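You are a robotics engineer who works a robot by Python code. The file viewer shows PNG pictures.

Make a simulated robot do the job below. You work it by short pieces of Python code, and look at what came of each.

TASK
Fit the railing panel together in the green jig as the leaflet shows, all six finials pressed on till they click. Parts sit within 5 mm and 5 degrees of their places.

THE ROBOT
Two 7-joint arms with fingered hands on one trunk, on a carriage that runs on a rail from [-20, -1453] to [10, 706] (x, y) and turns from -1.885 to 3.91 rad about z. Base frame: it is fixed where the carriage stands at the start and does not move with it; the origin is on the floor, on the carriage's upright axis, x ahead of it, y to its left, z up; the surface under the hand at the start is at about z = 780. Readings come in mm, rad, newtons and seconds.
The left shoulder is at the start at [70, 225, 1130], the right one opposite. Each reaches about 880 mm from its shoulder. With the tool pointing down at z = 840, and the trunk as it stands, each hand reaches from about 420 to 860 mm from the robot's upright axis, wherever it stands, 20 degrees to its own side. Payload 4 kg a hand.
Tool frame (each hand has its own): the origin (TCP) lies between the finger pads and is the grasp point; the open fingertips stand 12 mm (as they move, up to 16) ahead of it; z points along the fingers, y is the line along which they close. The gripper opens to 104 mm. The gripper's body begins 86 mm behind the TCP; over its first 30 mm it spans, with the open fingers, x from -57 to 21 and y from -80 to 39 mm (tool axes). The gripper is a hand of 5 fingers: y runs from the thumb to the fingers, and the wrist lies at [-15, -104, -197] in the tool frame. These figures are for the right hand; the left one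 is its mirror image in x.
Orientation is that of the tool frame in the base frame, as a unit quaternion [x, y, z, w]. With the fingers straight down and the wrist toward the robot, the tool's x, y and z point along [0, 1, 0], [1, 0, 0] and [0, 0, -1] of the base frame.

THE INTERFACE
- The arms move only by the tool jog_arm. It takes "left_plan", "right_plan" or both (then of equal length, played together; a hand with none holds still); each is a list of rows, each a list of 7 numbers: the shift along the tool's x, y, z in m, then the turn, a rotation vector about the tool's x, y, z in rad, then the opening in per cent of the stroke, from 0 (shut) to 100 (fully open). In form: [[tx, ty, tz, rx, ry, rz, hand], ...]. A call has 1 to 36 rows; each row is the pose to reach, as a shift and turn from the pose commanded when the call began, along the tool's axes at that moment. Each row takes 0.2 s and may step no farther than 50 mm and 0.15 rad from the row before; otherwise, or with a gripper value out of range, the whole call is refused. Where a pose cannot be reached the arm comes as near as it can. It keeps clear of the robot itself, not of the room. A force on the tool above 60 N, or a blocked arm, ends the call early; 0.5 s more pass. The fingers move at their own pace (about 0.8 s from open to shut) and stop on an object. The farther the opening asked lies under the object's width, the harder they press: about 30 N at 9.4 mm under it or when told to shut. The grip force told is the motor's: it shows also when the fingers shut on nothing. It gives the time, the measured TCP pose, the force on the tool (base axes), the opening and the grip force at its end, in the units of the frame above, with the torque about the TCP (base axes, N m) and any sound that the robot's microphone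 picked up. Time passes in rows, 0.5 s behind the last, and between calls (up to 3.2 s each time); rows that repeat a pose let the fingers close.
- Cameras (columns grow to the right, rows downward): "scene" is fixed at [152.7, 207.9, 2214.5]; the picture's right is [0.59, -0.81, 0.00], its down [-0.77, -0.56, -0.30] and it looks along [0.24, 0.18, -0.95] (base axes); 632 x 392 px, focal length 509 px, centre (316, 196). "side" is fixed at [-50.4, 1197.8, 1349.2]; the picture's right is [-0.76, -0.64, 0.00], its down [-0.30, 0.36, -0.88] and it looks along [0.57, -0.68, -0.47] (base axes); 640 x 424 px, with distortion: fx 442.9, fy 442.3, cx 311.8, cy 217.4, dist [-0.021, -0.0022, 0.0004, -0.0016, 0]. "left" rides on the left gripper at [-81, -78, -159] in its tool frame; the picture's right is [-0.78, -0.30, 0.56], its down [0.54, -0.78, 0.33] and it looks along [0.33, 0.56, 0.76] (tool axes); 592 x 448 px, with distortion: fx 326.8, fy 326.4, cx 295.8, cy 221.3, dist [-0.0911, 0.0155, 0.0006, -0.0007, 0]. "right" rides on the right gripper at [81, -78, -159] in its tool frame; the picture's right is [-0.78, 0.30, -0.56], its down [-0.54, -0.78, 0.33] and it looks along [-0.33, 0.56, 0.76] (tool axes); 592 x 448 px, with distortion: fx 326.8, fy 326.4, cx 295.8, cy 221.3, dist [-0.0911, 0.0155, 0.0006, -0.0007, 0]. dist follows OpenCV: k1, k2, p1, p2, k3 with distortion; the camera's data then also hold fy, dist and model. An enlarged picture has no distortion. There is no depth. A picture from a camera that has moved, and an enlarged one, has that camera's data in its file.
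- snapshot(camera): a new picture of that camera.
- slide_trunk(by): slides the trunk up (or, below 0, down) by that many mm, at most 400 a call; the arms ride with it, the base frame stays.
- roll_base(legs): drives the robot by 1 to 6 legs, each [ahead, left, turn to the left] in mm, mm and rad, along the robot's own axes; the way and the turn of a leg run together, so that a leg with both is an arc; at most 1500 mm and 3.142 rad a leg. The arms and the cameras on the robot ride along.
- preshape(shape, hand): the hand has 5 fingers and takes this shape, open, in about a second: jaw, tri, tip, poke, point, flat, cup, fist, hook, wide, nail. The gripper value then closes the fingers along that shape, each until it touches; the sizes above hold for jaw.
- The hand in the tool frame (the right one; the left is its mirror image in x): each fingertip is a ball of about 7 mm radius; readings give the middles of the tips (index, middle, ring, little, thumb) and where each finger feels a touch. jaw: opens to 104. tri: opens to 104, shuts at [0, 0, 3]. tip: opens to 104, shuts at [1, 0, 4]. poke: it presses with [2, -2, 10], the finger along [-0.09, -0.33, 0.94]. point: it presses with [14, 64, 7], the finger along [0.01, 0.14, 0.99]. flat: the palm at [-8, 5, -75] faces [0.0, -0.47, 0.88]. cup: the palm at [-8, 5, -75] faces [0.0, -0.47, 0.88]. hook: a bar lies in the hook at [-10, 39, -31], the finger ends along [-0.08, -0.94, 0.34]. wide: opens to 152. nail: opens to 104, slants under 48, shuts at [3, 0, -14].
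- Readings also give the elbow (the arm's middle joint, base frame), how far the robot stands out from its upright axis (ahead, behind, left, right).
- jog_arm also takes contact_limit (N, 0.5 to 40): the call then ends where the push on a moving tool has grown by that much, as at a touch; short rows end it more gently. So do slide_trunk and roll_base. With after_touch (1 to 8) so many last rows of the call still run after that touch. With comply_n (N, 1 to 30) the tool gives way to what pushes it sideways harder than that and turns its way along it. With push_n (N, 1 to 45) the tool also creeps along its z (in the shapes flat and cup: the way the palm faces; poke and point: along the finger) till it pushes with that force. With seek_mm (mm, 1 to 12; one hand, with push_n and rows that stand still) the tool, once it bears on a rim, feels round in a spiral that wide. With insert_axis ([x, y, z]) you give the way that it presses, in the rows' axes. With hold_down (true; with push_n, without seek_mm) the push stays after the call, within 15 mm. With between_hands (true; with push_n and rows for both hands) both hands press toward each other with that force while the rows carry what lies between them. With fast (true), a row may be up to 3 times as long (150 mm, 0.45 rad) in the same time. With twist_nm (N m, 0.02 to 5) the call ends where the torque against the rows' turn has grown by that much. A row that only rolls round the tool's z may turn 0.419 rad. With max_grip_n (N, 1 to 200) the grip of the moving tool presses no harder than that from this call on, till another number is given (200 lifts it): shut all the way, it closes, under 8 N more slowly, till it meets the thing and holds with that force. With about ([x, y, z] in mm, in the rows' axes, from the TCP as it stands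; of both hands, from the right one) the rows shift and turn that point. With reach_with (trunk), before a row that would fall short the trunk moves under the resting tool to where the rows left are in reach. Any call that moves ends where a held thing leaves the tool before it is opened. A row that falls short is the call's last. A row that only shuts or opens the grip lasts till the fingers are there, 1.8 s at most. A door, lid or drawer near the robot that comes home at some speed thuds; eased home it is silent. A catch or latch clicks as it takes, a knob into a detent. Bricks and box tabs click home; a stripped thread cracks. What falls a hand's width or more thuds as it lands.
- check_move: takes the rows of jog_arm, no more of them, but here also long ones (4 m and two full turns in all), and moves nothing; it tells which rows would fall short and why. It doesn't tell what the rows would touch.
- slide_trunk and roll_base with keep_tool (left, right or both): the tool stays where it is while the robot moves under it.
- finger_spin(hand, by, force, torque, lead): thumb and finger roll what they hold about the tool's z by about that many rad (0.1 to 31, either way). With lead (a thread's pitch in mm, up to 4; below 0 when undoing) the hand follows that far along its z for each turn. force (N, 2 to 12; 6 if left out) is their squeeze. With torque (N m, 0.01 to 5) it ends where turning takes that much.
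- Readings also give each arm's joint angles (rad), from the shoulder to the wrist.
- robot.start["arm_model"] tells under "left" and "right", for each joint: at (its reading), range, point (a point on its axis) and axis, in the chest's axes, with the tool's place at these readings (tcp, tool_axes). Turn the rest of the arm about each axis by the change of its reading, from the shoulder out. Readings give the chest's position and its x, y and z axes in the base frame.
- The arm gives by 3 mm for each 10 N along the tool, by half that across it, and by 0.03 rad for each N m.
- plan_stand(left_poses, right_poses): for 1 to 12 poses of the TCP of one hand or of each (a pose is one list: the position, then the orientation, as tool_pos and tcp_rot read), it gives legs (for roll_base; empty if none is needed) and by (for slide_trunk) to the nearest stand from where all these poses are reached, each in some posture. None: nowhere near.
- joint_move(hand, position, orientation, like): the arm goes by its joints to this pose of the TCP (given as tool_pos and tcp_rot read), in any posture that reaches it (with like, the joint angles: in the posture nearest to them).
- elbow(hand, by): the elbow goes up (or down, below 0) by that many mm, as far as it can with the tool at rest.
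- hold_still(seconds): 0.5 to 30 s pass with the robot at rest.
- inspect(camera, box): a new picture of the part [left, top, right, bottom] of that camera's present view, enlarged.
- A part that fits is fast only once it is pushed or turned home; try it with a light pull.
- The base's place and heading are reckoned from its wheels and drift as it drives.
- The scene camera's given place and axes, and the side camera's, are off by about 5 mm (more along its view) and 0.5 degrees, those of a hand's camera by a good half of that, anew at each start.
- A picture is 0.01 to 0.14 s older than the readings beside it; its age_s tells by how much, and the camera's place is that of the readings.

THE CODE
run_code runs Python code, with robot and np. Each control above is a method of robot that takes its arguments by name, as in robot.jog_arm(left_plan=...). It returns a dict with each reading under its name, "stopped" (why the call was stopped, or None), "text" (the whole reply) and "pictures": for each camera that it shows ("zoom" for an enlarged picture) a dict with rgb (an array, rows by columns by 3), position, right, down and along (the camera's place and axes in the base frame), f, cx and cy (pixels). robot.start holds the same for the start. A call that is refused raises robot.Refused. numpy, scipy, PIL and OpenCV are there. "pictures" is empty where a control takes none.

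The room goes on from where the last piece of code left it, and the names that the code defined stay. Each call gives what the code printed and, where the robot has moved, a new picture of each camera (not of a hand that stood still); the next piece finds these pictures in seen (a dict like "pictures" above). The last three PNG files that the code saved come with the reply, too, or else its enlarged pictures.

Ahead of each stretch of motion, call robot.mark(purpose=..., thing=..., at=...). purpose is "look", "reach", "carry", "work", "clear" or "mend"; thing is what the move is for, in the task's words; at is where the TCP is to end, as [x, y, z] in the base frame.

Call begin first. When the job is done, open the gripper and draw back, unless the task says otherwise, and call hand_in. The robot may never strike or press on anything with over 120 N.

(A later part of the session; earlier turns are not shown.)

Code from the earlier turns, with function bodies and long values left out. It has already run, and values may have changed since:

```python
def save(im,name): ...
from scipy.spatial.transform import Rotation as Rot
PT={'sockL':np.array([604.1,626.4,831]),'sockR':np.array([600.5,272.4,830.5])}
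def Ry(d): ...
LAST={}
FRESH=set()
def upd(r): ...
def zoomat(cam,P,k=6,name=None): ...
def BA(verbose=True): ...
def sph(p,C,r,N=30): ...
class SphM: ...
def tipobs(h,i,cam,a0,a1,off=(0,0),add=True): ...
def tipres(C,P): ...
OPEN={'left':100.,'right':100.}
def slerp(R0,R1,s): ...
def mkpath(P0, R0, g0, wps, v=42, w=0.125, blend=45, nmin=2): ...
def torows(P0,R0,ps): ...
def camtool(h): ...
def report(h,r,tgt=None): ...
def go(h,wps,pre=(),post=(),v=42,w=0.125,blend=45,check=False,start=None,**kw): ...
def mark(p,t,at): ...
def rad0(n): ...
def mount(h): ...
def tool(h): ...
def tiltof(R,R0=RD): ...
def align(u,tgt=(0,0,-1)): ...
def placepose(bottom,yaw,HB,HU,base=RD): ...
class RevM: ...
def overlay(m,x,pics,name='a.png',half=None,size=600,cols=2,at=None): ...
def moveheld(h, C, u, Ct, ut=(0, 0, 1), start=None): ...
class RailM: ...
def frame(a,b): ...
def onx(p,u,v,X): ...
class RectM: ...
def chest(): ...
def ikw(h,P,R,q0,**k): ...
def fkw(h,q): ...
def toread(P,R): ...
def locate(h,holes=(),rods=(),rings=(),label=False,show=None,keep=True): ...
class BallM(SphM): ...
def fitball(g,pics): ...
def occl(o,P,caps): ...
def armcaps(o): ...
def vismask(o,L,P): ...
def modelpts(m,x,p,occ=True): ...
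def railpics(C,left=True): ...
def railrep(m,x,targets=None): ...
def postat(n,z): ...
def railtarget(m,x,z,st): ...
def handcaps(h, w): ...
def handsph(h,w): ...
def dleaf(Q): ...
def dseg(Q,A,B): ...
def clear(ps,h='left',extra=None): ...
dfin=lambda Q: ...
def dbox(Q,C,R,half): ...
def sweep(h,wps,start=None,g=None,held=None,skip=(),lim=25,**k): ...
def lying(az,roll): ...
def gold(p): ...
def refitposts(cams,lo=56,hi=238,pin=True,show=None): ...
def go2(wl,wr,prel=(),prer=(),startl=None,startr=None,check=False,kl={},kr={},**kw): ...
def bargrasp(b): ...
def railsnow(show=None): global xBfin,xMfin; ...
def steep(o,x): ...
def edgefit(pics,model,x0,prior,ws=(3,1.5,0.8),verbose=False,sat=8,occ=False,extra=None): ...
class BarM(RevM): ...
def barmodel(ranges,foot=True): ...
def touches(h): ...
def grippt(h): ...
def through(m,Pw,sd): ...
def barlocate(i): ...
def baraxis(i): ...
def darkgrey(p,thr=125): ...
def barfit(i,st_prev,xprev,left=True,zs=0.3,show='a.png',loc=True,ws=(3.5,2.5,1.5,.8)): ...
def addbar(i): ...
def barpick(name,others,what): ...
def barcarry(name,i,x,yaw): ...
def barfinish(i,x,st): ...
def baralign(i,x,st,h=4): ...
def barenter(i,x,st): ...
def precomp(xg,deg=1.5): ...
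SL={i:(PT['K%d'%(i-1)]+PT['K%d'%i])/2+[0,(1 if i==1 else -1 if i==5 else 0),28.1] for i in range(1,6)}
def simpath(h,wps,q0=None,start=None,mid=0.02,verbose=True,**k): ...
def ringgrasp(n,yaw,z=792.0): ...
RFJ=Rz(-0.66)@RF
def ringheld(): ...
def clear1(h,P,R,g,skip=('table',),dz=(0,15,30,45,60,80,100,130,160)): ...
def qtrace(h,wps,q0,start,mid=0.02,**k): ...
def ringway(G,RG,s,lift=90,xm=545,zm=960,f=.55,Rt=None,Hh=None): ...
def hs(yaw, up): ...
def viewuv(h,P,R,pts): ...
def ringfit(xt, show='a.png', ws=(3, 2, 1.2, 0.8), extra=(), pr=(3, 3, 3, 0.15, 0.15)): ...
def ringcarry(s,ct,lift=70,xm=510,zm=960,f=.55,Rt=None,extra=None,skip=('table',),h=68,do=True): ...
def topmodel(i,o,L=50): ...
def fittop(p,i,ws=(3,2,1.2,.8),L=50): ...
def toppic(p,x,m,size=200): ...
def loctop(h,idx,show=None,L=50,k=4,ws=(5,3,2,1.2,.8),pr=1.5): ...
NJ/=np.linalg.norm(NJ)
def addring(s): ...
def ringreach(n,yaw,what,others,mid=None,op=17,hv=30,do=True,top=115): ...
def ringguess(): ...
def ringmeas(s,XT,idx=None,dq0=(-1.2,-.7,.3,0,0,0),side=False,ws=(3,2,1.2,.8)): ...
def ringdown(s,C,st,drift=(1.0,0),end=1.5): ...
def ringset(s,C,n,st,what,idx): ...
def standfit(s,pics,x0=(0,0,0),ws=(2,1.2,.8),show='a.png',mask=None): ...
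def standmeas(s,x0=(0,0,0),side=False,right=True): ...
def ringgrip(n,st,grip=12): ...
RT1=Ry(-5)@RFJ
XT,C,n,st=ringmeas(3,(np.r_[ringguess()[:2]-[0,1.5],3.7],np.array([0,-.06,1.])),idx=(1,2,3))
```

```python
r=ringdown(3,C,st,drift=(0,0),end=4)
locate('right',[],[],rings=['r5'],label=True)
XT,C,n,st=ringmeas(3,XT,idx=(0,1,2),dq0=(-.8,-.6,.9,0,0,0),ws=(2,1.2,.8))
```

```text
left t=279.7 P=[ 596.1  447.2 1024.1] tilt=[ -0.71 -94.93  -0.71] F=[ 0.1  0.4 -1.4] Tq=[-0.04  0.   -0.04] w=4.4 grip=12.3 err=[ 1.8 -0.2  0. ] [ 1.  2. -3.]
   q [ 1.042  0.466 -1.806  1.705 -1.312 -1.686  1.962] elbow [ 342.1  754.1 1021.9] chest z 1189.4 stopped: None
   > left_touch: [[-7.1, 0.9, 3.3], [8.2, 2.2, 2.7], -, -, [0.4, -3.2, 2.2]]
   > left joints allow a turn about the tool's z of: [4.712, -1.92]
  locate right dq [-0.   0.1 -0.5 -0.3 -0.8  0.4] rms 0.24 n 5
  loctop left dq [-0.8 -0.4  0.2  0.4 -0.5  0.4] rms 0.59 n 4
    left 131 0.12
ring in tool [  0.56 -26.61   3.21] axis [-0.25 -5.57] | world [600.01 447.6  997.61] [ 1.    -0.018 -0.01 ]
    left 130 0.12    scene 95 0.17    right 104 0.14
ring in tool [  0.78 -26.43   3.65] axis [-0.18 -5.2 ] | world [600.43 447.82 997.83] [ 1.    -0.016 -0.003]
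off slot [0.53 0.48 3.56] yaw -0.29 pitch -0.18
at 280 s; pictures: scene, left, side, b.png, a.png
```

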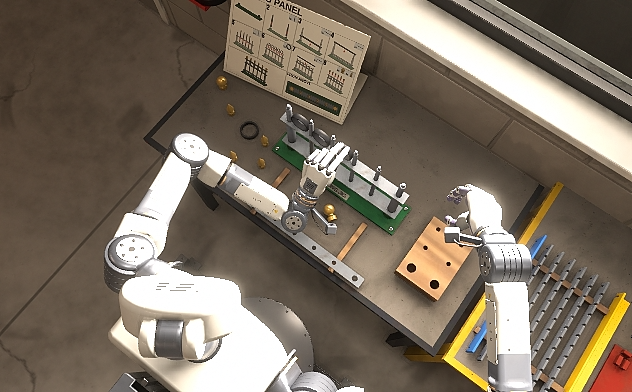

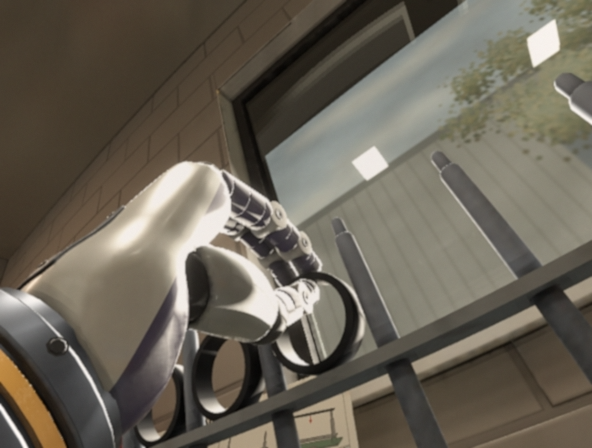

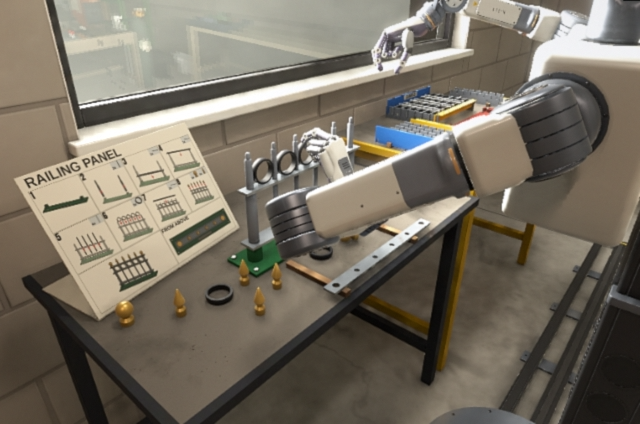

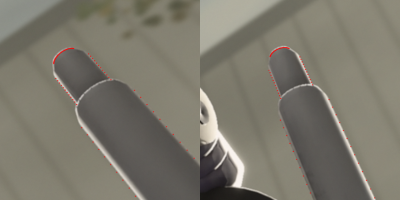

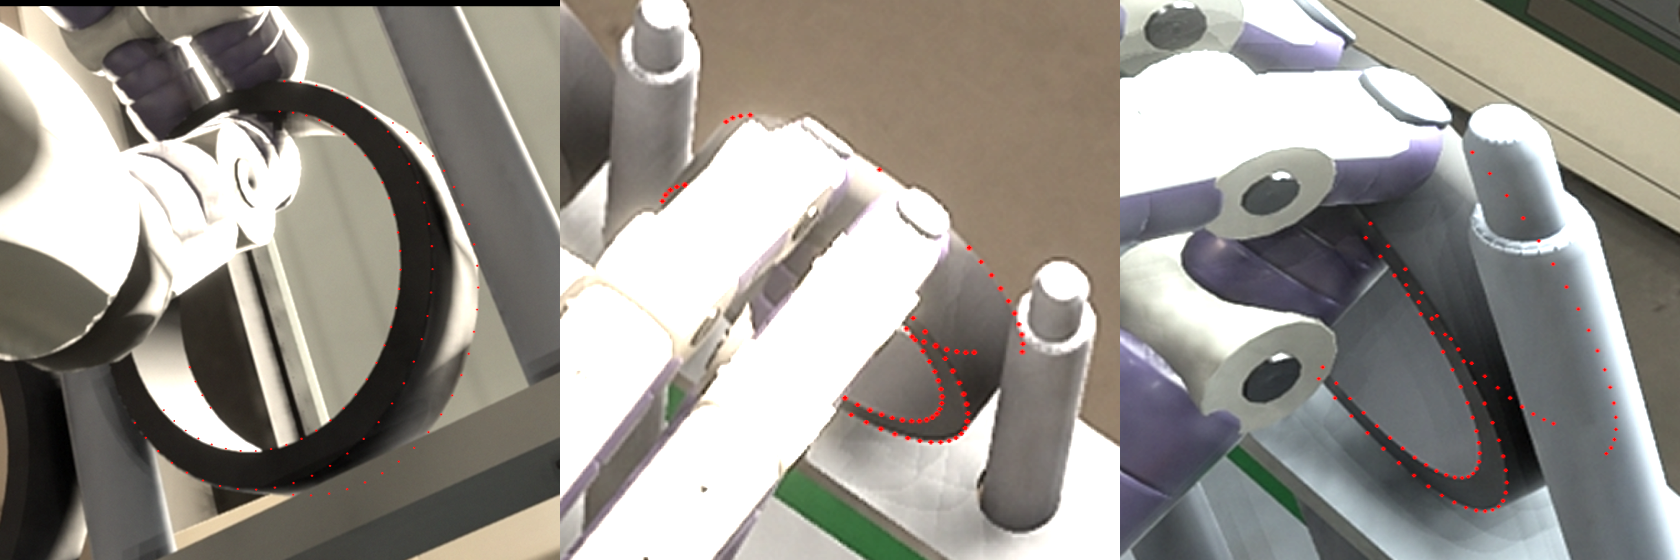

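```python
def ringset2(s,C,n,st,what,dx=0):
    P,R=st; h=C[2]-SL[s][2]; Pt=P+[dx,0,0]
    r=go('left',[(Pt-[0,0,max(0,h-1.2)],R,0,2),(Pt-[0,0,h+0.9],R,0,1.0)],start=st,blend=0.3,contact_limit=2.2)
    mark('clear',what,Pt+[-60,0,-h]); go('left',[],pre=[7,12,16])
    FRESH.discard('right'); FRESH.discard('scene'); return standmeas(s)
x=ringset2(3,C,n,st,'third ring')
```

```text
left t=281.8 P=[ 595.2  447.2 1020.2] tilt=[ -0.71 -94.93  -0.71] F=[ 0.5 -0.1  2.3] Tq=[-0.03 -0.02 -0.05] w=4.2 grip=11.5 err=[ 0.7 -0.   0.8] [ 3.  2. -2.]
   q [ 1.035  0.466 -1.806  1.698 -1.318 -1.688  1.969] elbow [ 342.2  751.3 1023.8] chest z 1189.4 stopped: stopped in row 6 (left hand): the force on the tool changed by as much as was asked; the commanded pose now lies on the row's line, as far along as the tool got
   > left_touch: [[-5.5, 1.7, 3.8], [8.7, 1.5, 2.6], -, -, [-0.2, -2.5, 2.4]]
   > left joints allow a turn about the tool's z of: [4.712, -1.92]
   > stopped in row 6 (left hand): the force on the tool changed by as much as was asked; the commanded pose now lies on the row's line, as far along as the tool got
left t=283.3 P=[ 595.2  447.3 1020.1] tilt=[ -0.71 -94.93  -0.71] F=[ 0.8  0.8 -1. ] Tq=[-0.01 -0.03 -0.03] w=16.7 grip=0.1 err=[-0.   0.1 -0.1] [0. 0. 0.]
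   q [ 1.035  0.466 -1.806  1.698 -1.318 -1.688  1.967] elbow [ 342.2  751.3 1023.8] chest z 1189.4 stopped: None
   > left_mean force: [-0.01, -0.09, 0.21]
   > left joints allow a turn about the tool's z of: [4.712, -1.92]
  locate right dq [-0.1  0.1 -0.4 -0.3 -0.9  0.5] rms 0.25 n 5
    scene 53 0.1    right 73 0.06
ring 3 dx,dy,yaw,dz [ 0.59 -0.62 -0.16  0.02]
at 283 s; pictures: scene, left, side, a.png
```

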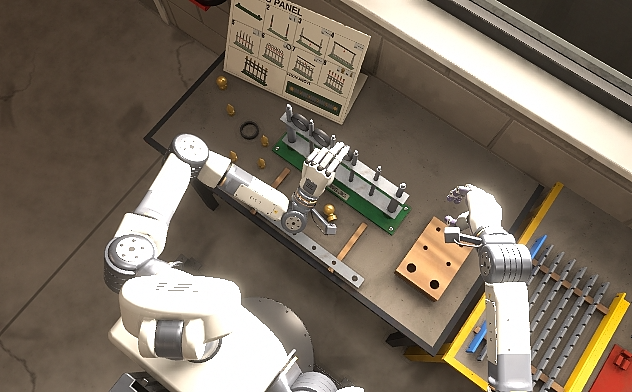

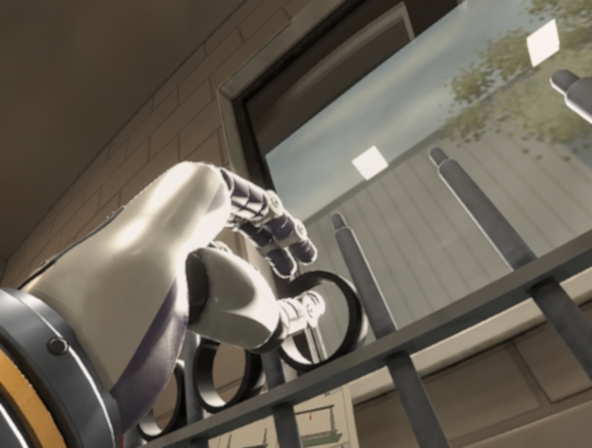

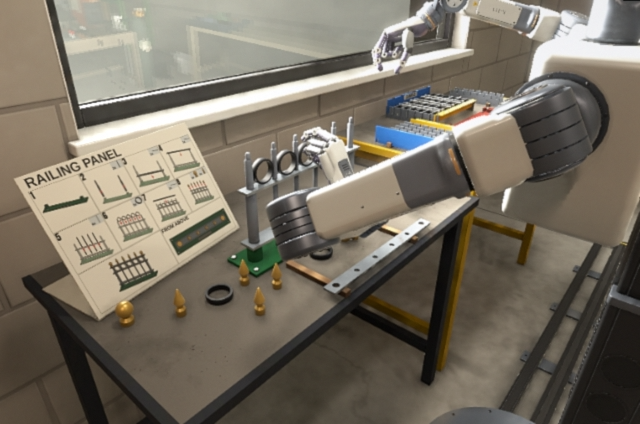

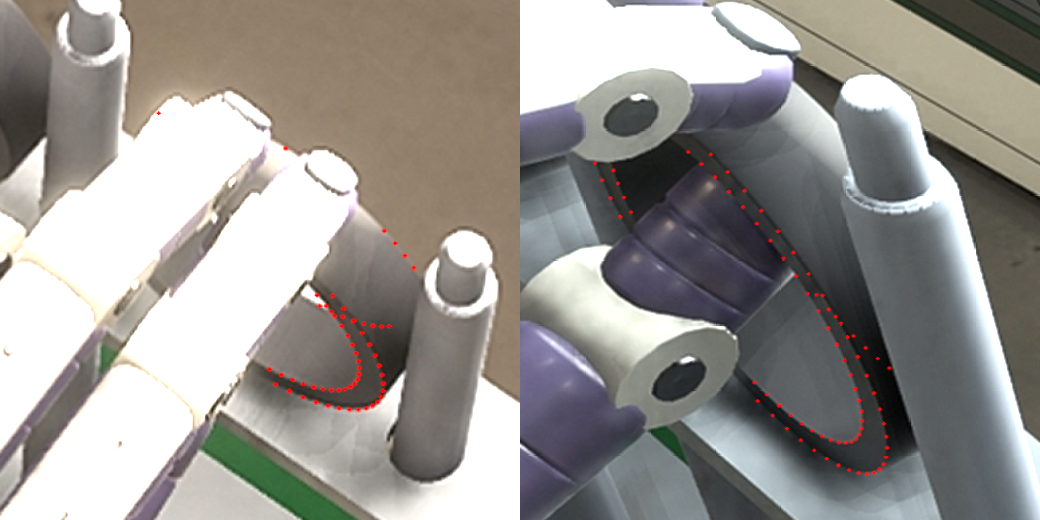

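```python
addring(3)
for mid in ([505,640,985],[515,660,975]): ringreach('r3',0,'fourth ring',[],mid=mid,do=False)
```

```text
23 rows; clearances: {'railM': (15.3, 0, [0, -30, -23, 10]), 'pick3': (13.2, 0, [9, 15, 4, 8]), 'pick2': (12.3, 0, [-9, 15, 4, 8]), 'ring4': (34.0, 0, [0, -20, -4, 8]), 'ring3': (5.0, 1, [0, -16, 3, 8]), 'table': (30.2, 22, [-9, 16, 4, 8])}
min margin 0.08 max step 0.25 [ 0.75  1.1  -1.    1.67  0.83 -0.88  0.66]
23 rows: every row is in reach
left fingertips at the last pose, as now bent (base frame): [[606.0, 755.0, 818.0], [605.0, 771.0, 819.0], [583.0, 787.0, 880.0], [581.0, 798.0, 885.0], [574.0, 763.0, 819.0]]
22 rows; clearances: {'railM': (15.5, 0, [0, -30, -23, 10]), 'pick3': (13.3, 0, [9, 15, 4, 8]), 'pick2': (12.4, 0, [-9, 15, 4, 8]), 'ring4': (34.0, 0, [0, -20, -4, 8]), 'ring3': (5.0, 0, [0, -16, 3, 8]), 'table': (30.2, 21, [-9, 16, 4, 8])}
min margin 0.13 max step 0.27 [ 0.78  1.1  -1.04  1.67  0.83 -0.87  0.68]
22 rows: every row is in reach
left fingertips at the last pose, as now bent (base frame): [[606.0, 755.0, 818.0], [605.0, 771.0, 819.0], [583.0, 787.0, 880.0], [581.0, 798.0, 885.0], [574.0, 763.0, 819.0]]
at 283 s; pictures: scene, side
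```

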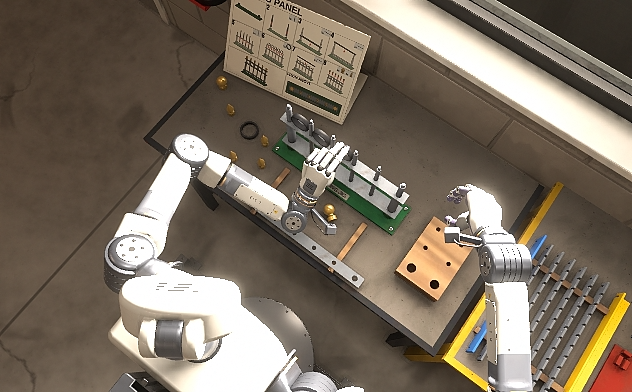

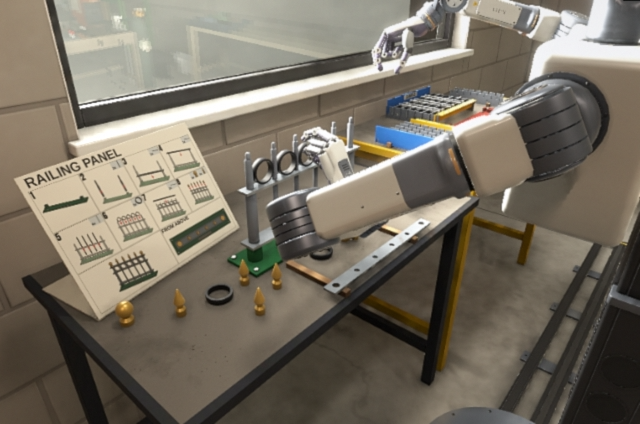

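```python
st=ringreach('r3',0,'fourth ring',[],mid=[515,660,980],top=125)
```

```text
23 rows; clearances: {'railM': (15.4, 0, [0, -30, -23, 10]), 'pick3': (13.3, 0, [9, 15, 4, 8]), 'pick2': (12.4, 0, [-9, 15, 4, 8]), 'ring4': (34.0, 0, [0, -20, -4, 8]), 'ring3': (5.0, 0, [0, -16, 3, 8]), 'table': (30.2, 22, [-9, 16, 4, 8])}
min margin 0.12 max step 0.27 [ 0.77  1.1  -1.03  1.67  0.83 -0.87  0.67]
23 rows: every row is in reach
left fingertips at the last pose, as now bent (base frame): [[606.0, 755.0, 818.0], [605.0, 771.0, 819.0], [583.0, 787.0, 880.0], [581.0, 798.0, 885.0], [574.0, 763.0, 819.0]]
left t=288.4 P=[591.7 762.2 823.3] tilt=[ 0.   -0.32  0.19] F=[-0.7 -0.6 -0.2] Tq=[-0.02  0.01  0.01] w=18.7 grip=0.0 err=[1.7 0.1 1.3] [ 0. -6.  3.]
   q [ 1.391  1.14  -1.85   1.676  0.864 -0.658  0.955] elbow [ 231.3  919.  1156.1] chest z 1189.3 stopped: None
   > left joints allow a turn about the tool's z of: [0.175, -2.793]
  locate left dq [ 0.3  0.  -0.1 -0.1  0.3 -0.1] rms 0.07 n 1
[590.872 763.164 822.42 ] [ 0.15 -0.21  0.35] ring in tool [ -1.027 -26.77   34.85 ]
at 288 s; pictures: scene, left, side, a.png
```

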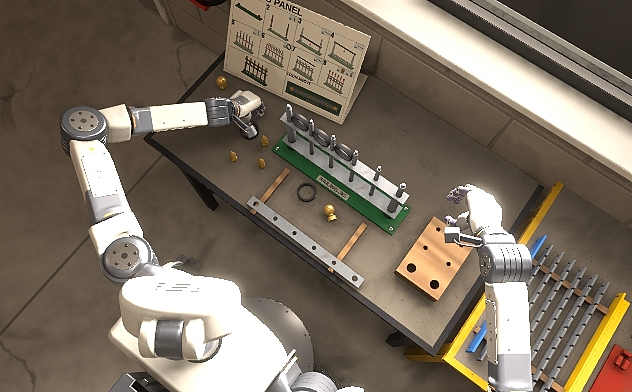

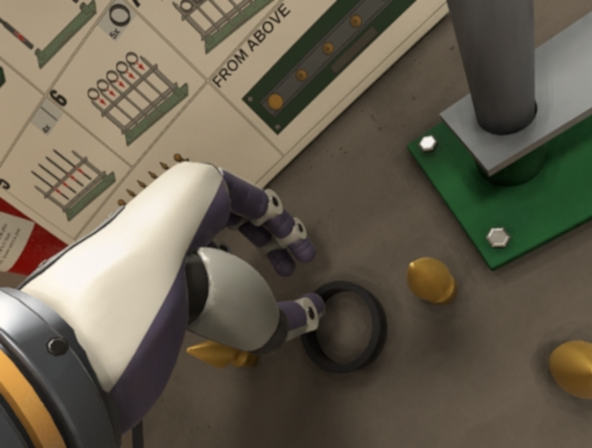

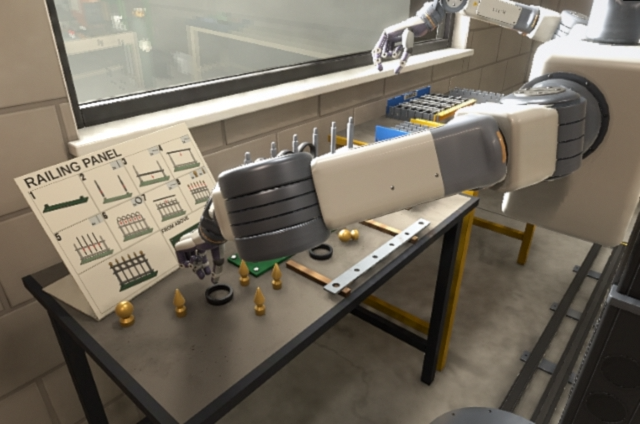

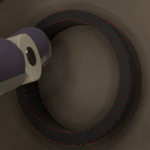

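```python
XT=ringgrip('r3',st)
def way4(P,R,Hh,Rt): return [(P+[0,0,105],R,0,22),([520,665,970],slerp(R,Rt,.45),0,40),([525,480,1060],slerp(R,Rt,.9),0,42),None,None]
ringcarry(2,np.r_[0,-26.2,3.3],Rt=RT1,extra=way4,h=72,do=False)
```

```text
left t=290.4 P=[588.6 760.3 794.1] tilt=[ 0.   -0.32  0.19] F=[-1.  -0.8 -0.2] Tq=[-0.01 -0.02  0.01] w=18.7 grip=0.0 err=[-0.9 -1.9  0.6] [-3. -2. -3.]
   q [ 1.321  1.112 -1.843  1.635  0.791 -0.614  1.012] elbow [ 237.   913.5 1143.3] chest z 1189.2 stopped: None
   > left joints allow a turn about the tool's z of: [0.175, -3.142]
ring in tool [  2.24  -24.35    5.866]
left t=292.4 P=[588.3 760.4 792.6] tilt=[ 0.16 -0.32  0.35] F=[ 0.  -0.2  3.6] Tq=[ 0.04  0.   -0.01] w=5.0 grip=11.9 err=[-0.2  0.4  0.8] [ 1. -0. -1.]
   q [ 1.318  1.11  -1.841  1.634  0.787 -0.613  1.014] elbow [ 233.6  911.  1142.4] chest z 1189.3 stopped: None
   > left_mean force: [0.48, 0.69, 2.02]
   > left_touch: [[-7.6, 2.9, 3.4], [8.5, 3.6, 2.7], -, -, [-1.1, -1.4, 1.9]]
   > left joints allow a turn about the tool's z of: [0.175, -3.142]
[[-9.2, 7.6, 3.2], [9.3, 7.9, 2.9], [25.1, -5.6, -63.8], [36.1, -6.9, -69.9], [0.1, -6.3, 1.6]]
    left 133 0.09
ring in tool [ -0.7  -25.07   5.03] axis [-0.52 -0.42] | world [563.16 759.73 786.77] [-0.002 -0.009 -1.   ]
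28 rows; clearances: {'s1': (33.1, 0, [39, 0, -52, 8]), 's3': (23.8, 1, [-26, -26, 0, 2]), 'pick2': (7.4, 27, [21, -40, 0, 2]), 'pick1': (7.4, 27, [-21, -40, 0, 2])}
min margin 0.12 max step 0.22
28 rows: every row is in reach
left fingertips at the last pose, as now bent (base frame): [[596.0, 368.0, 1099.0], [596.0, 386.0, 1099.0], [531.0, 403.0, 1079.0], [525.0, 415.0, 1078.0], [596.0, 377.0, 1085.0]]
at 292 s; pictures: scene, left, side, a.png
```

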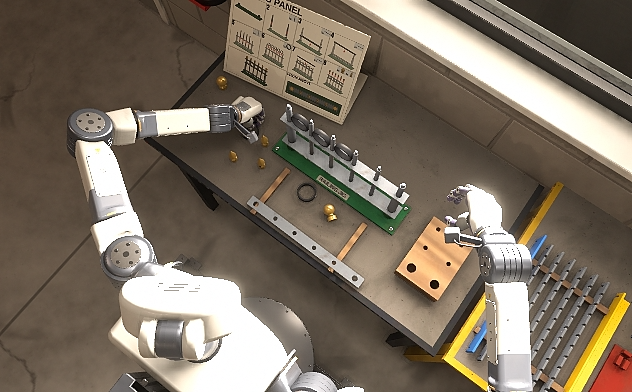

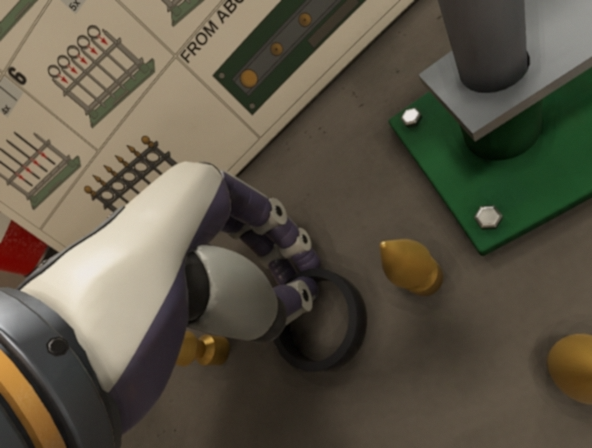

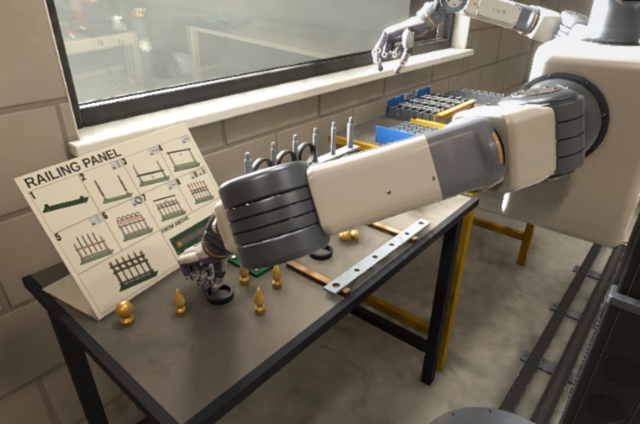

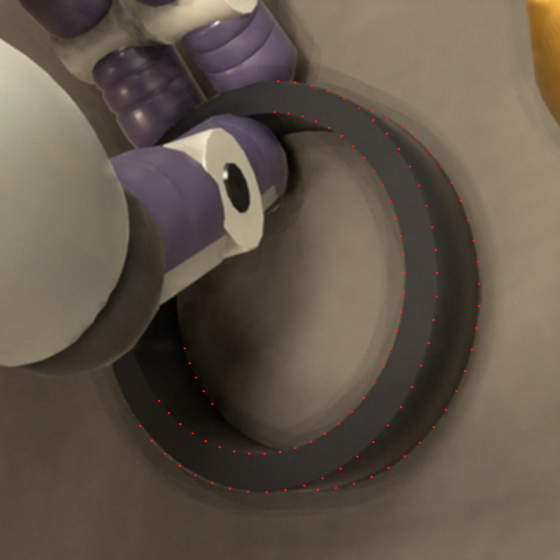

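```python
mark('carry','fourth ring',SL[2]+[-4,0,26]); del PT['r3']
r=ringcarry(2,np.r_[-0.5,-25.8,3.0],Rt=RT1,extra=way4,h=72)
locate('right',[],[],rings=['r5'],label=True)
XT,C,n,st=ringmeas(2,(np.r_[ringguess()[:2]-[0,1.5],3.5],np.array([0,-.08,1.])),idx=(0,1,2))
```

```text
28 rows; clearances: {'s1': (33.1, 0, [39, 0, -52, 8]), 's3': (23.8, 1, [-26, -26, 0, 2]), 'pick2': (6.8, 27, [21, -40, 0, 2]), 'pick1': (7.6, 27, [-21, -40, 0, 2])}
min margin 0.12 max step 0.22
28 rows: every row is in reach
left fingertips at the last pose, as now bent (base frame): [[596.0, 369.0, 1098.0], [597.0, 387.0, 1098.0], [531.0, 404.0, 1079.0], [526.0, 415.0, 1078.0], [597.0, 378.0, 1084.0]]
left t=298.3 P=[ 595.1  376.9 1090.5] tilt=[ -0.62 -94.52  -0.71] F=[-0.5  0.6 -0.5] Tq=[-0.02 -0.02  0.  ] w=3.8 grip=12.1 err=[ 1.2 -1.  -1.2] [ 1.  8. -3.]
   q [ 1.094  0.326 -1.698  1.749 -1.23  -1.623  1.759] elbow [ 362.4  707.  1037. ] chest z 1190.7 stopped: None
   > left_touch: [[-7.6, 2.8, 3.4], [7.3, 1.4, 2.9], -, -, [0.1, -2.5, 2.4]]
   > left joints allow a turn about the tool's z of: [2.967, -1.92]
[[-7.9, 7.2, 2.9], [8.1, 6.6, 3.0], [25.5, -4.9, -65.9], [36.4, -6.7, -70.6], [1.0, -7.0, 1.9]]
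  locate right dq [-0.   0.1 -0.5 -0.2 -0.9  0.2] rms 0.26 n 5
  loctop left dq [-1.4 -0.8 -1.  -0.9 -0.7 -0.5] rms 1.09 n 6
    left 128 0.1
ring in tool [ -1.55 -25.68   5.15] axis [-1.02 -2.17] | world [ 600.65  376.8  1065.83] [ 0.999 -0.031  0.042]
    left 134 0.11    scene 98 0.15    right 130 0.13
ring in tool [ -1.27 -25.47   5.95] axis [-1.   -2.28] | world [ 601.44  377.07 1066.1 ] [ 0.999 -0.03   0.04 ]
off slot [ 2.28 -0.27 71.88] yaw -1.08 pitch 2.28
at 298 s; pictures: scene, left, side, b.png, a.png
```

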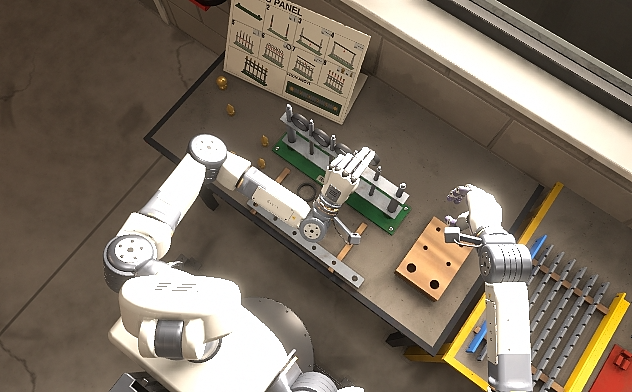

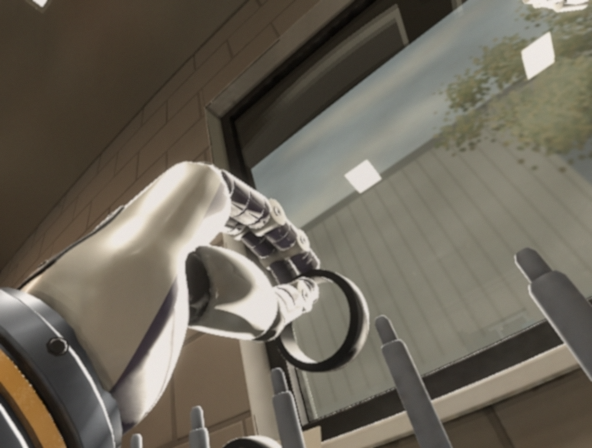

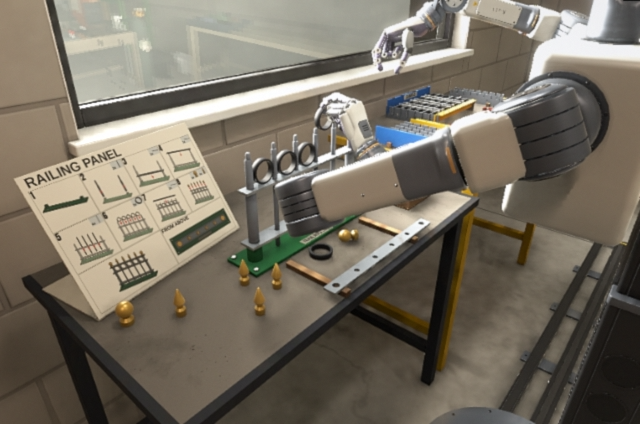

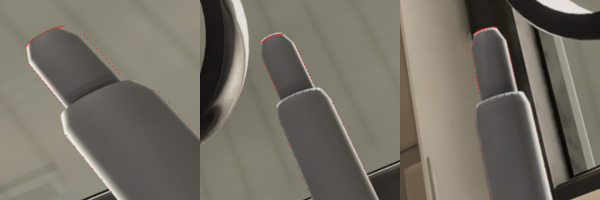

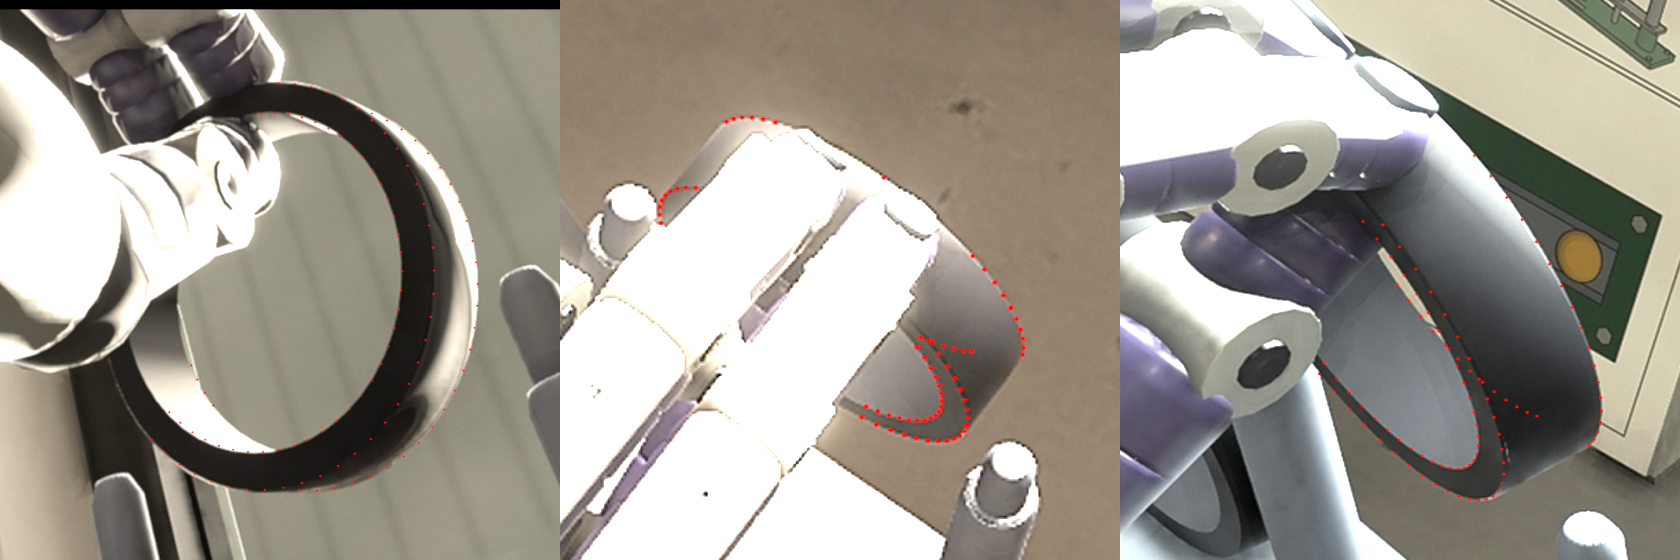

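```python
def ringdown2(s,C,n,st,end=4,gain=0.8):
    P,R=st; D=Rot.from_rotvec(Rot.from_matrix(align(n,NJ)).as_rotvec()*gain).as_matrix(); Rt=D@R; dz=C[2]-SL[s][2]; Pt=np.r_[SL[s][:2],C[2]]+D@(P-C)
    return go('left',[(Pt-[0,0,11],Rt,0,5),(Pt-[0,0,dz-10],Rt,0,5),(Pt-[0,0,dz-end],Rt,0,3.5)],start=st,blend=3,w=0.02,contact_limit=2.5)
r=ringdown2(2,C,n,st)
locate('right',[],[],rings=['r5'],label=True)
XT,C,n,st=ringmeas(2,XT,idx=(0,1),dq0=(-.8,-.6,0,0,0,0),ws=(2,1.2,.8))
```

```text
left t=302.2 P=[ 594.1  376.8 1022.9] tilt=[  0.2  -93.1   -0.35] F=[ 0.1 -1.  -1.3] Tq=[0.   0.03 0.05] w=3.5 grip=11.8 err=[ 2.1 -1.8 -0.5] [ 4. -6. -4.]
   q [ 1.011  0.288 -1.761  1.616 -1.279 -1.674  1.854] elbow [ 353.7  695.4 1008. ] chest z 1188.2 stopped: None
   > left_touch: [[-8.1, 1.7, 2.9], [7.0, 1.3, 3.2], -, -, [0.2, -0.9, 2.7]]
   > left joints allow a turn about the tool's z of: [3.142, -1.745]
  locate right dq [-0.2 -0.  -0.4 -0.6 -0.7  0.3] rms 0.56 n 5
  loctop left dq [-1.  -0.1 -0.5 -0.5 -1.   0. ] rms 0.91 n 4
    left 122 0.11
ring in tool [ -1.3  -25.58   4.59] axis [-0.65 -3.46] | world [598.74 377.38 998.08] [ 1.    -0.011 -0.004]
    left 128 0.14    scene 96 0.15    right 112 0.13
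ring in tool [ -1.02 -25.46   5.2 ] axis [-0.67 -3.51] | world [599.35 377.67 998.24] [ 1.    -0.011 -0.005]
off slot [0.19 0.33 4.02] yaw 0.01 pitch -0.3
at 302 s; pictures: scene, left, side, b.png, a.png
```

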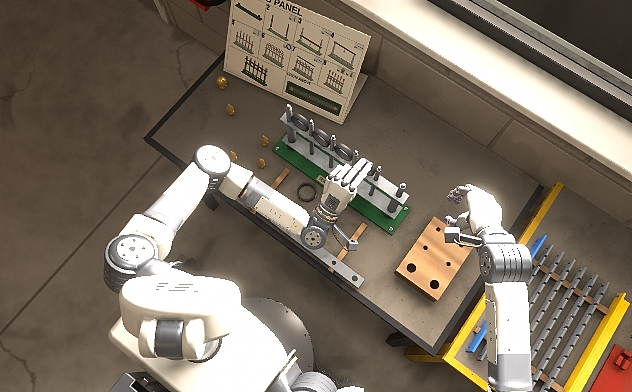

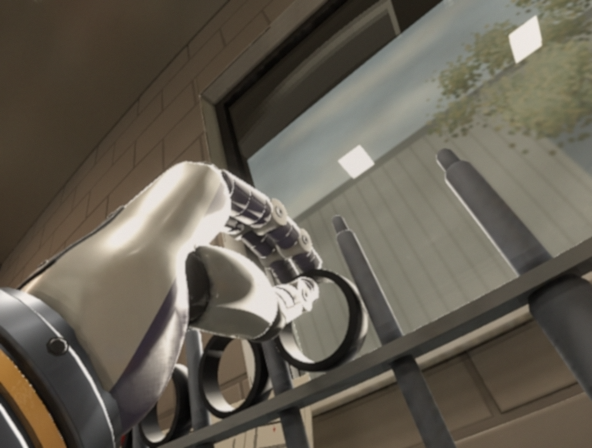

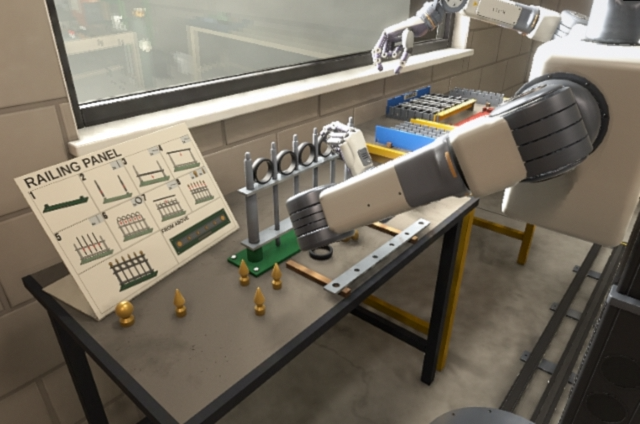

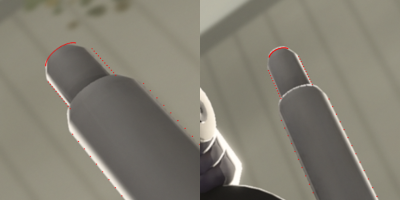

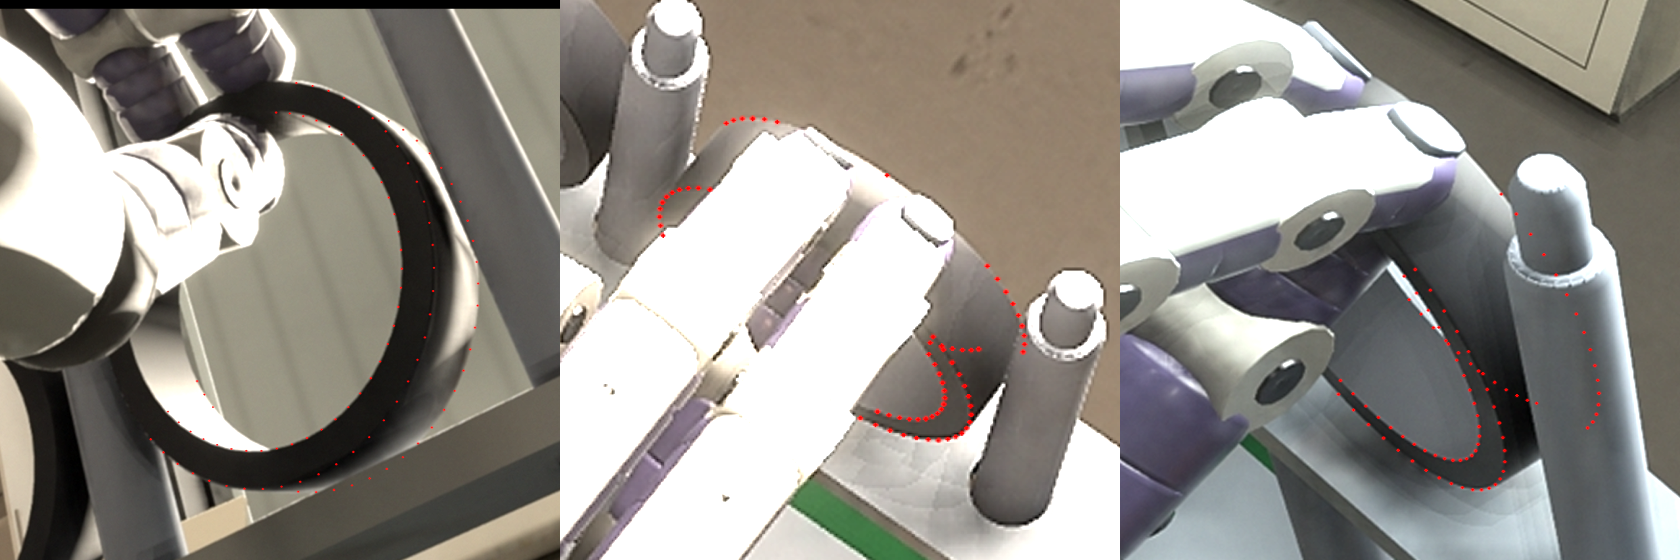

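```python
x=ringset2(2,C,n,st,'fourth ring'); addring(2)
for yaw in (-90,-85,-80,-75,-70,45,50,55,60):
    G,RG=ringgrasp('r5',yaw); print(yaw,clear1('left',G,RG,18))
```

```text
left t=304.2 P=[ 591.8  378.  1018.5] tilt=[  0.11 -93.15  -0.53] F=[0.2 0.4 0.6] Tq=[-0.05  0.   -0.01] w=3.4 grip=12.1 err=[-0.9 -0.6  0. ] [ 1.  1. -5.]
   q [ 1.004  0.288 -1.763  1.609 -1.285 -1.674  1.859] elbow [ 351.7  696.5 1007.7] chest z 1188.1 stopped: stopped in row 6 (left hand): the force on the tool changed by as much as was asked; the commanded pose now lies on the row's line, as far along as the tool got
   > left_touch: [[-8.2, 2.6, 3.5], [6.4, 3.0, 2.6], -, -, [-0.4, -0.7, 2.2]]
   > left joints allow a turn about the tool's z of: [3.142, -1.745]
   > stopped in row 6 (left hand): the force on the tool changed by as much as was asked; the commanded pose now lies on the row's line, as far along as the tool got
left t=305.8 P=[ 591.8  378.1 1018.4] tilt=[  0.11 -93.09  -0.44] F=[0.5 0.1 0.3] Tq=[0.01 0.01 0.  ] w=17.0 grip=0.0 err=[-0.   0.1 -0.1] [-1.  1.  1.]
   q [ 1.004  0.288 -1.763  1.609 -1.285 -1.676  1.859] elbow [ 351.7  696.5 1007.7] chest z 1188.2 stopped: None
   > left_mean force: [0.05, -0.13, 0.08]
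   > left joints allow a turn about the tool's z of: [3.142, -1.745]
  locate right dq [-0.2 -0.  -0.4 -0.5 -0.7  0.3] rms 0.46 n 5
    scene 59 0.13    right 66 0.06
ring 2 dx,dy,yaw,dz [-0.12  0.56 -0.16  0.21]
-90 {'postL': 27, 'railB': 22, 'plate': 28, 'railM': 12, 'pick4': 21, 'pick3': 31, 'pick2': 40, 'b2': 13, 'ring5': 16, 'ring4': 22, 'ring3': 26}
-85 {'postL': 33, 'railB': 19, 'plate': 24, 'railM': 14, 'pick4': 27, 'pick3': 28, 'pick2': 39, 'b2': 12, 'ring5': 23, 'ring4': 29, 'ring3': 22}
-80 {'postL': 39, 'railB': 16, 'plate': 21, 'railM': 10, 'pick4': 34, 'pick3': 24, 'pick2': 40, 'b2': 12, 'ring5': 29, 'ring4': 26, 'ring3': 18}
-75 {'railB': 13, 'plate': 17, 'railM': 7, 'pick4': 41, 'pick3': 20, 'pick2': 41, 'b2': 13, 'ring5': 36, 'ring4': 23, 'ring3': 14}
-70 {'railB': 11, 'plate': 14, 'railM': 4, 'pick3': 15, 'pick2': 44, 'b2': 14, 'ring5': 43, 'ring4': 19, 'ring3': 11}
45 {'railB': 13, 'plate': 0, 'railM': 19, 'pick4': 29, 'pick2': 39, 'ring2': 38, 'ring3': 40, 'ring4': 26, 'ring5': 32}
50 {'railB': 16, 'plate': 3, 'railM': 22, 'pick4': 32, 'pick2': 31, 'ring3': 31, 'ring2': 30, 'ring4': 29, 'ring5': 33}
55 {'railB': 20, 'plate': 5, 'railM': 14, 'pick4': 35, 'pick2': 23, 'ring3': 23, 'ring2': 22, 'ring4': 33, 'ring5': 36}
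60 {'railB': 24, 'plate': 8, 'railM': 6, 'pick4': 39, 'pick2': 15, 'pick1': 45, 'ring3': 15, 'ring2': 13, 'ring4': 37, 'ring5': 39}
at 306 s; pictures: scene, left, side, a.png
```

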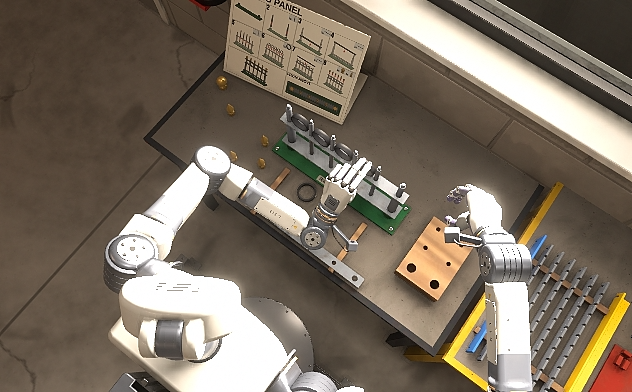

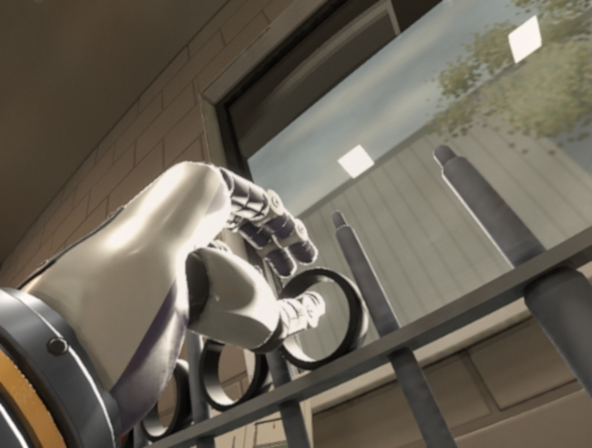

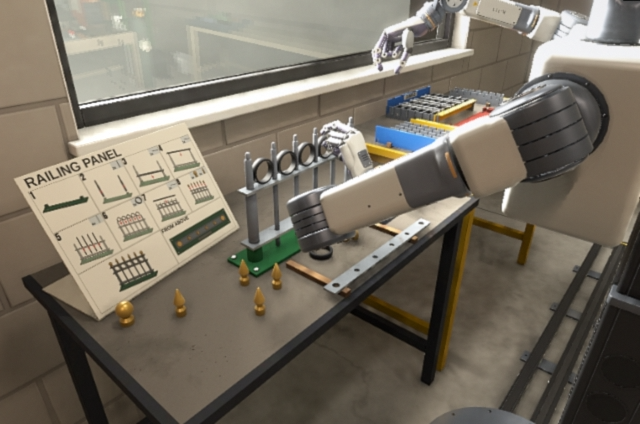

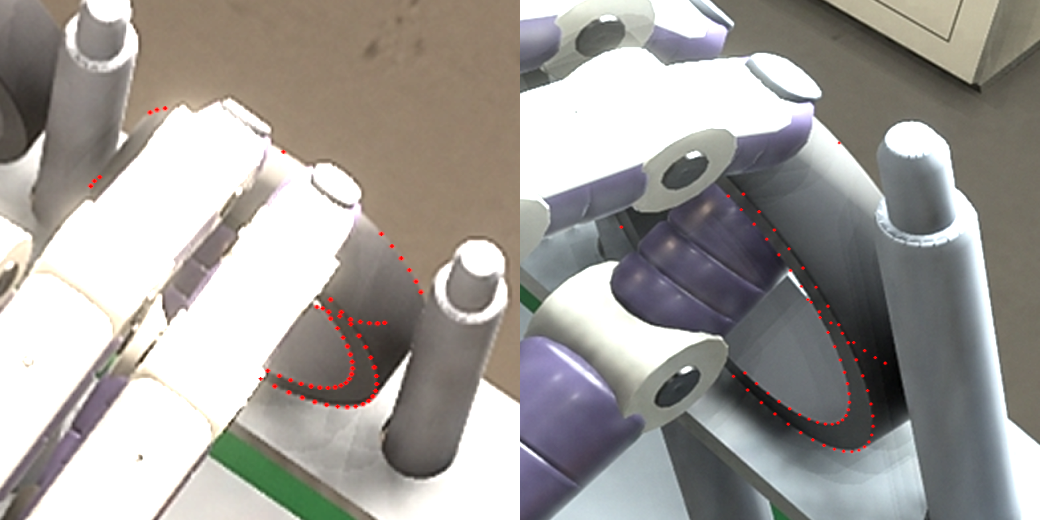

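```python
P0,R0=tool('left'); G,RG=ringgrasp('r5',52)
wp=[(P0+[-20,0,0],R0,16,14),(P0+[-62,0,0],R0,15,30),([490,460,935],slerp(R0,RG,.6),14,40),(G+[-25,-8,75],RG,14,30),(G+[-4,-2,30],RG,14,14)]
sweep('left',wp,start=(P0,R0),lim=45,blend=35); t=qtrace('left',wp,LAST['left_joint angles'],(P0,R0),blend=35); print(t[:,7].min(),t[-1].round(2)); go('left',wp,start=(P0,R0),blend=35,check=True)
print(clear1('left',G,RG,15))
z=zoomat('right',[520,480,790],k=3); save(z['rgb'],'a.png')
```

```text
22 rows; clearances: {'railM': (15.7, 0, [0, -27, -17, 10]), 'pick2': (12.3, 0, [9, 15, 4, 8]), 'pick1': (14.0, 0, [-9, 15, 4, 8]), 'ring3': (32.6, 21, [-81, -78, -159, 26]), 'ring2': (4.9, 0, [-9, 15, 4, 8]), 'railB': (28.6, 21, [-9, 30, -26, 8]), 'table': (30.2, 21, [-9, 14, 4, 8]), 'plate': (25.3, 21, [-9, 14, 4, 8]), 'pick4': (37.9, 21, [-9, 35, -38, 10])}
0.12773165662276265 [   0.25   -0.2    -0.35    1.81   -0.74   -1.82    0.99    0.19  175.34  541.48  871.31  443.8   447.16 1019.2 ]
22 rows: every row is in reach
left fingertips at the last pose, as now bent (base frame): [[537.0, 526.0, 819.0], [522.0, 537.0, 818.0], [496.0, 530.0, 879.0], [487.0, 536.0, 885.0], [510.0, 507.0, 819.0]]
{'railB': 18, 'plate': 5, 'railM': 19, 'pick4': 33, 'pick2': 28, 'ring3': 28, 'ring2': 27, 'ring4': 31, 'ring5': 35}
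at 306 s; pictures: scene, side, a.png
```

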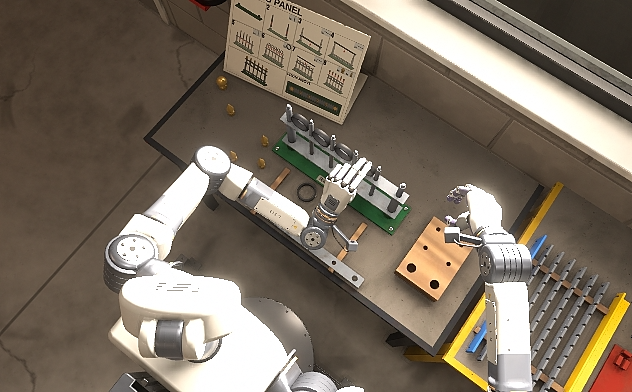

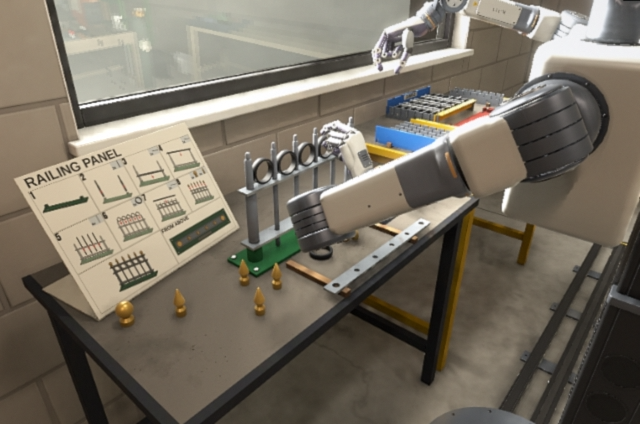

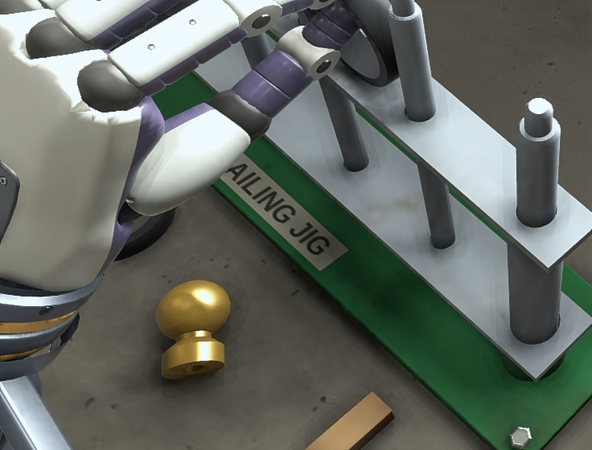

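```python
mark('reach','fifth ring',G); go('left',wp,start=(P0,R0),blend=35)
P,R=locate('left',[],[],rings=['r5'],label=True,show='a.png'); print(P,tiltof(R),'ring in tool',R.T@(PT['r5']-P)); st=(P,R)
```

```text
left t=310.6 P=[522.5 518.9 823.3] tilt=[-0.    0.5  51.96] F=[0.4 0.  0.6] Tq=[ 0.02 -0.02 -0.01] w=16.4 grip=0.0 err=[ 2.6 -1.3  1.3] [-4.  8. -1.]
   q [ 0.344 -0.019 -0.51   1.801 -0.52  -1.948  1.168] elbow [205.  597.9 873.9] chest z 1188.0 stopped: None
   > left joints allow a turn about the tool's z of: [4.887, -0.175]
  locate left dq [-0.5  1.5 -0.8  0.1  0.2  2.6] rms 0.43 n 5
[521.106 519.761 822.984] [-0.03  0.49 52.02] ring in tool [ -0.806 -21.85   35.817]
at 311 s; pictures: scene, left, side, a.png
```

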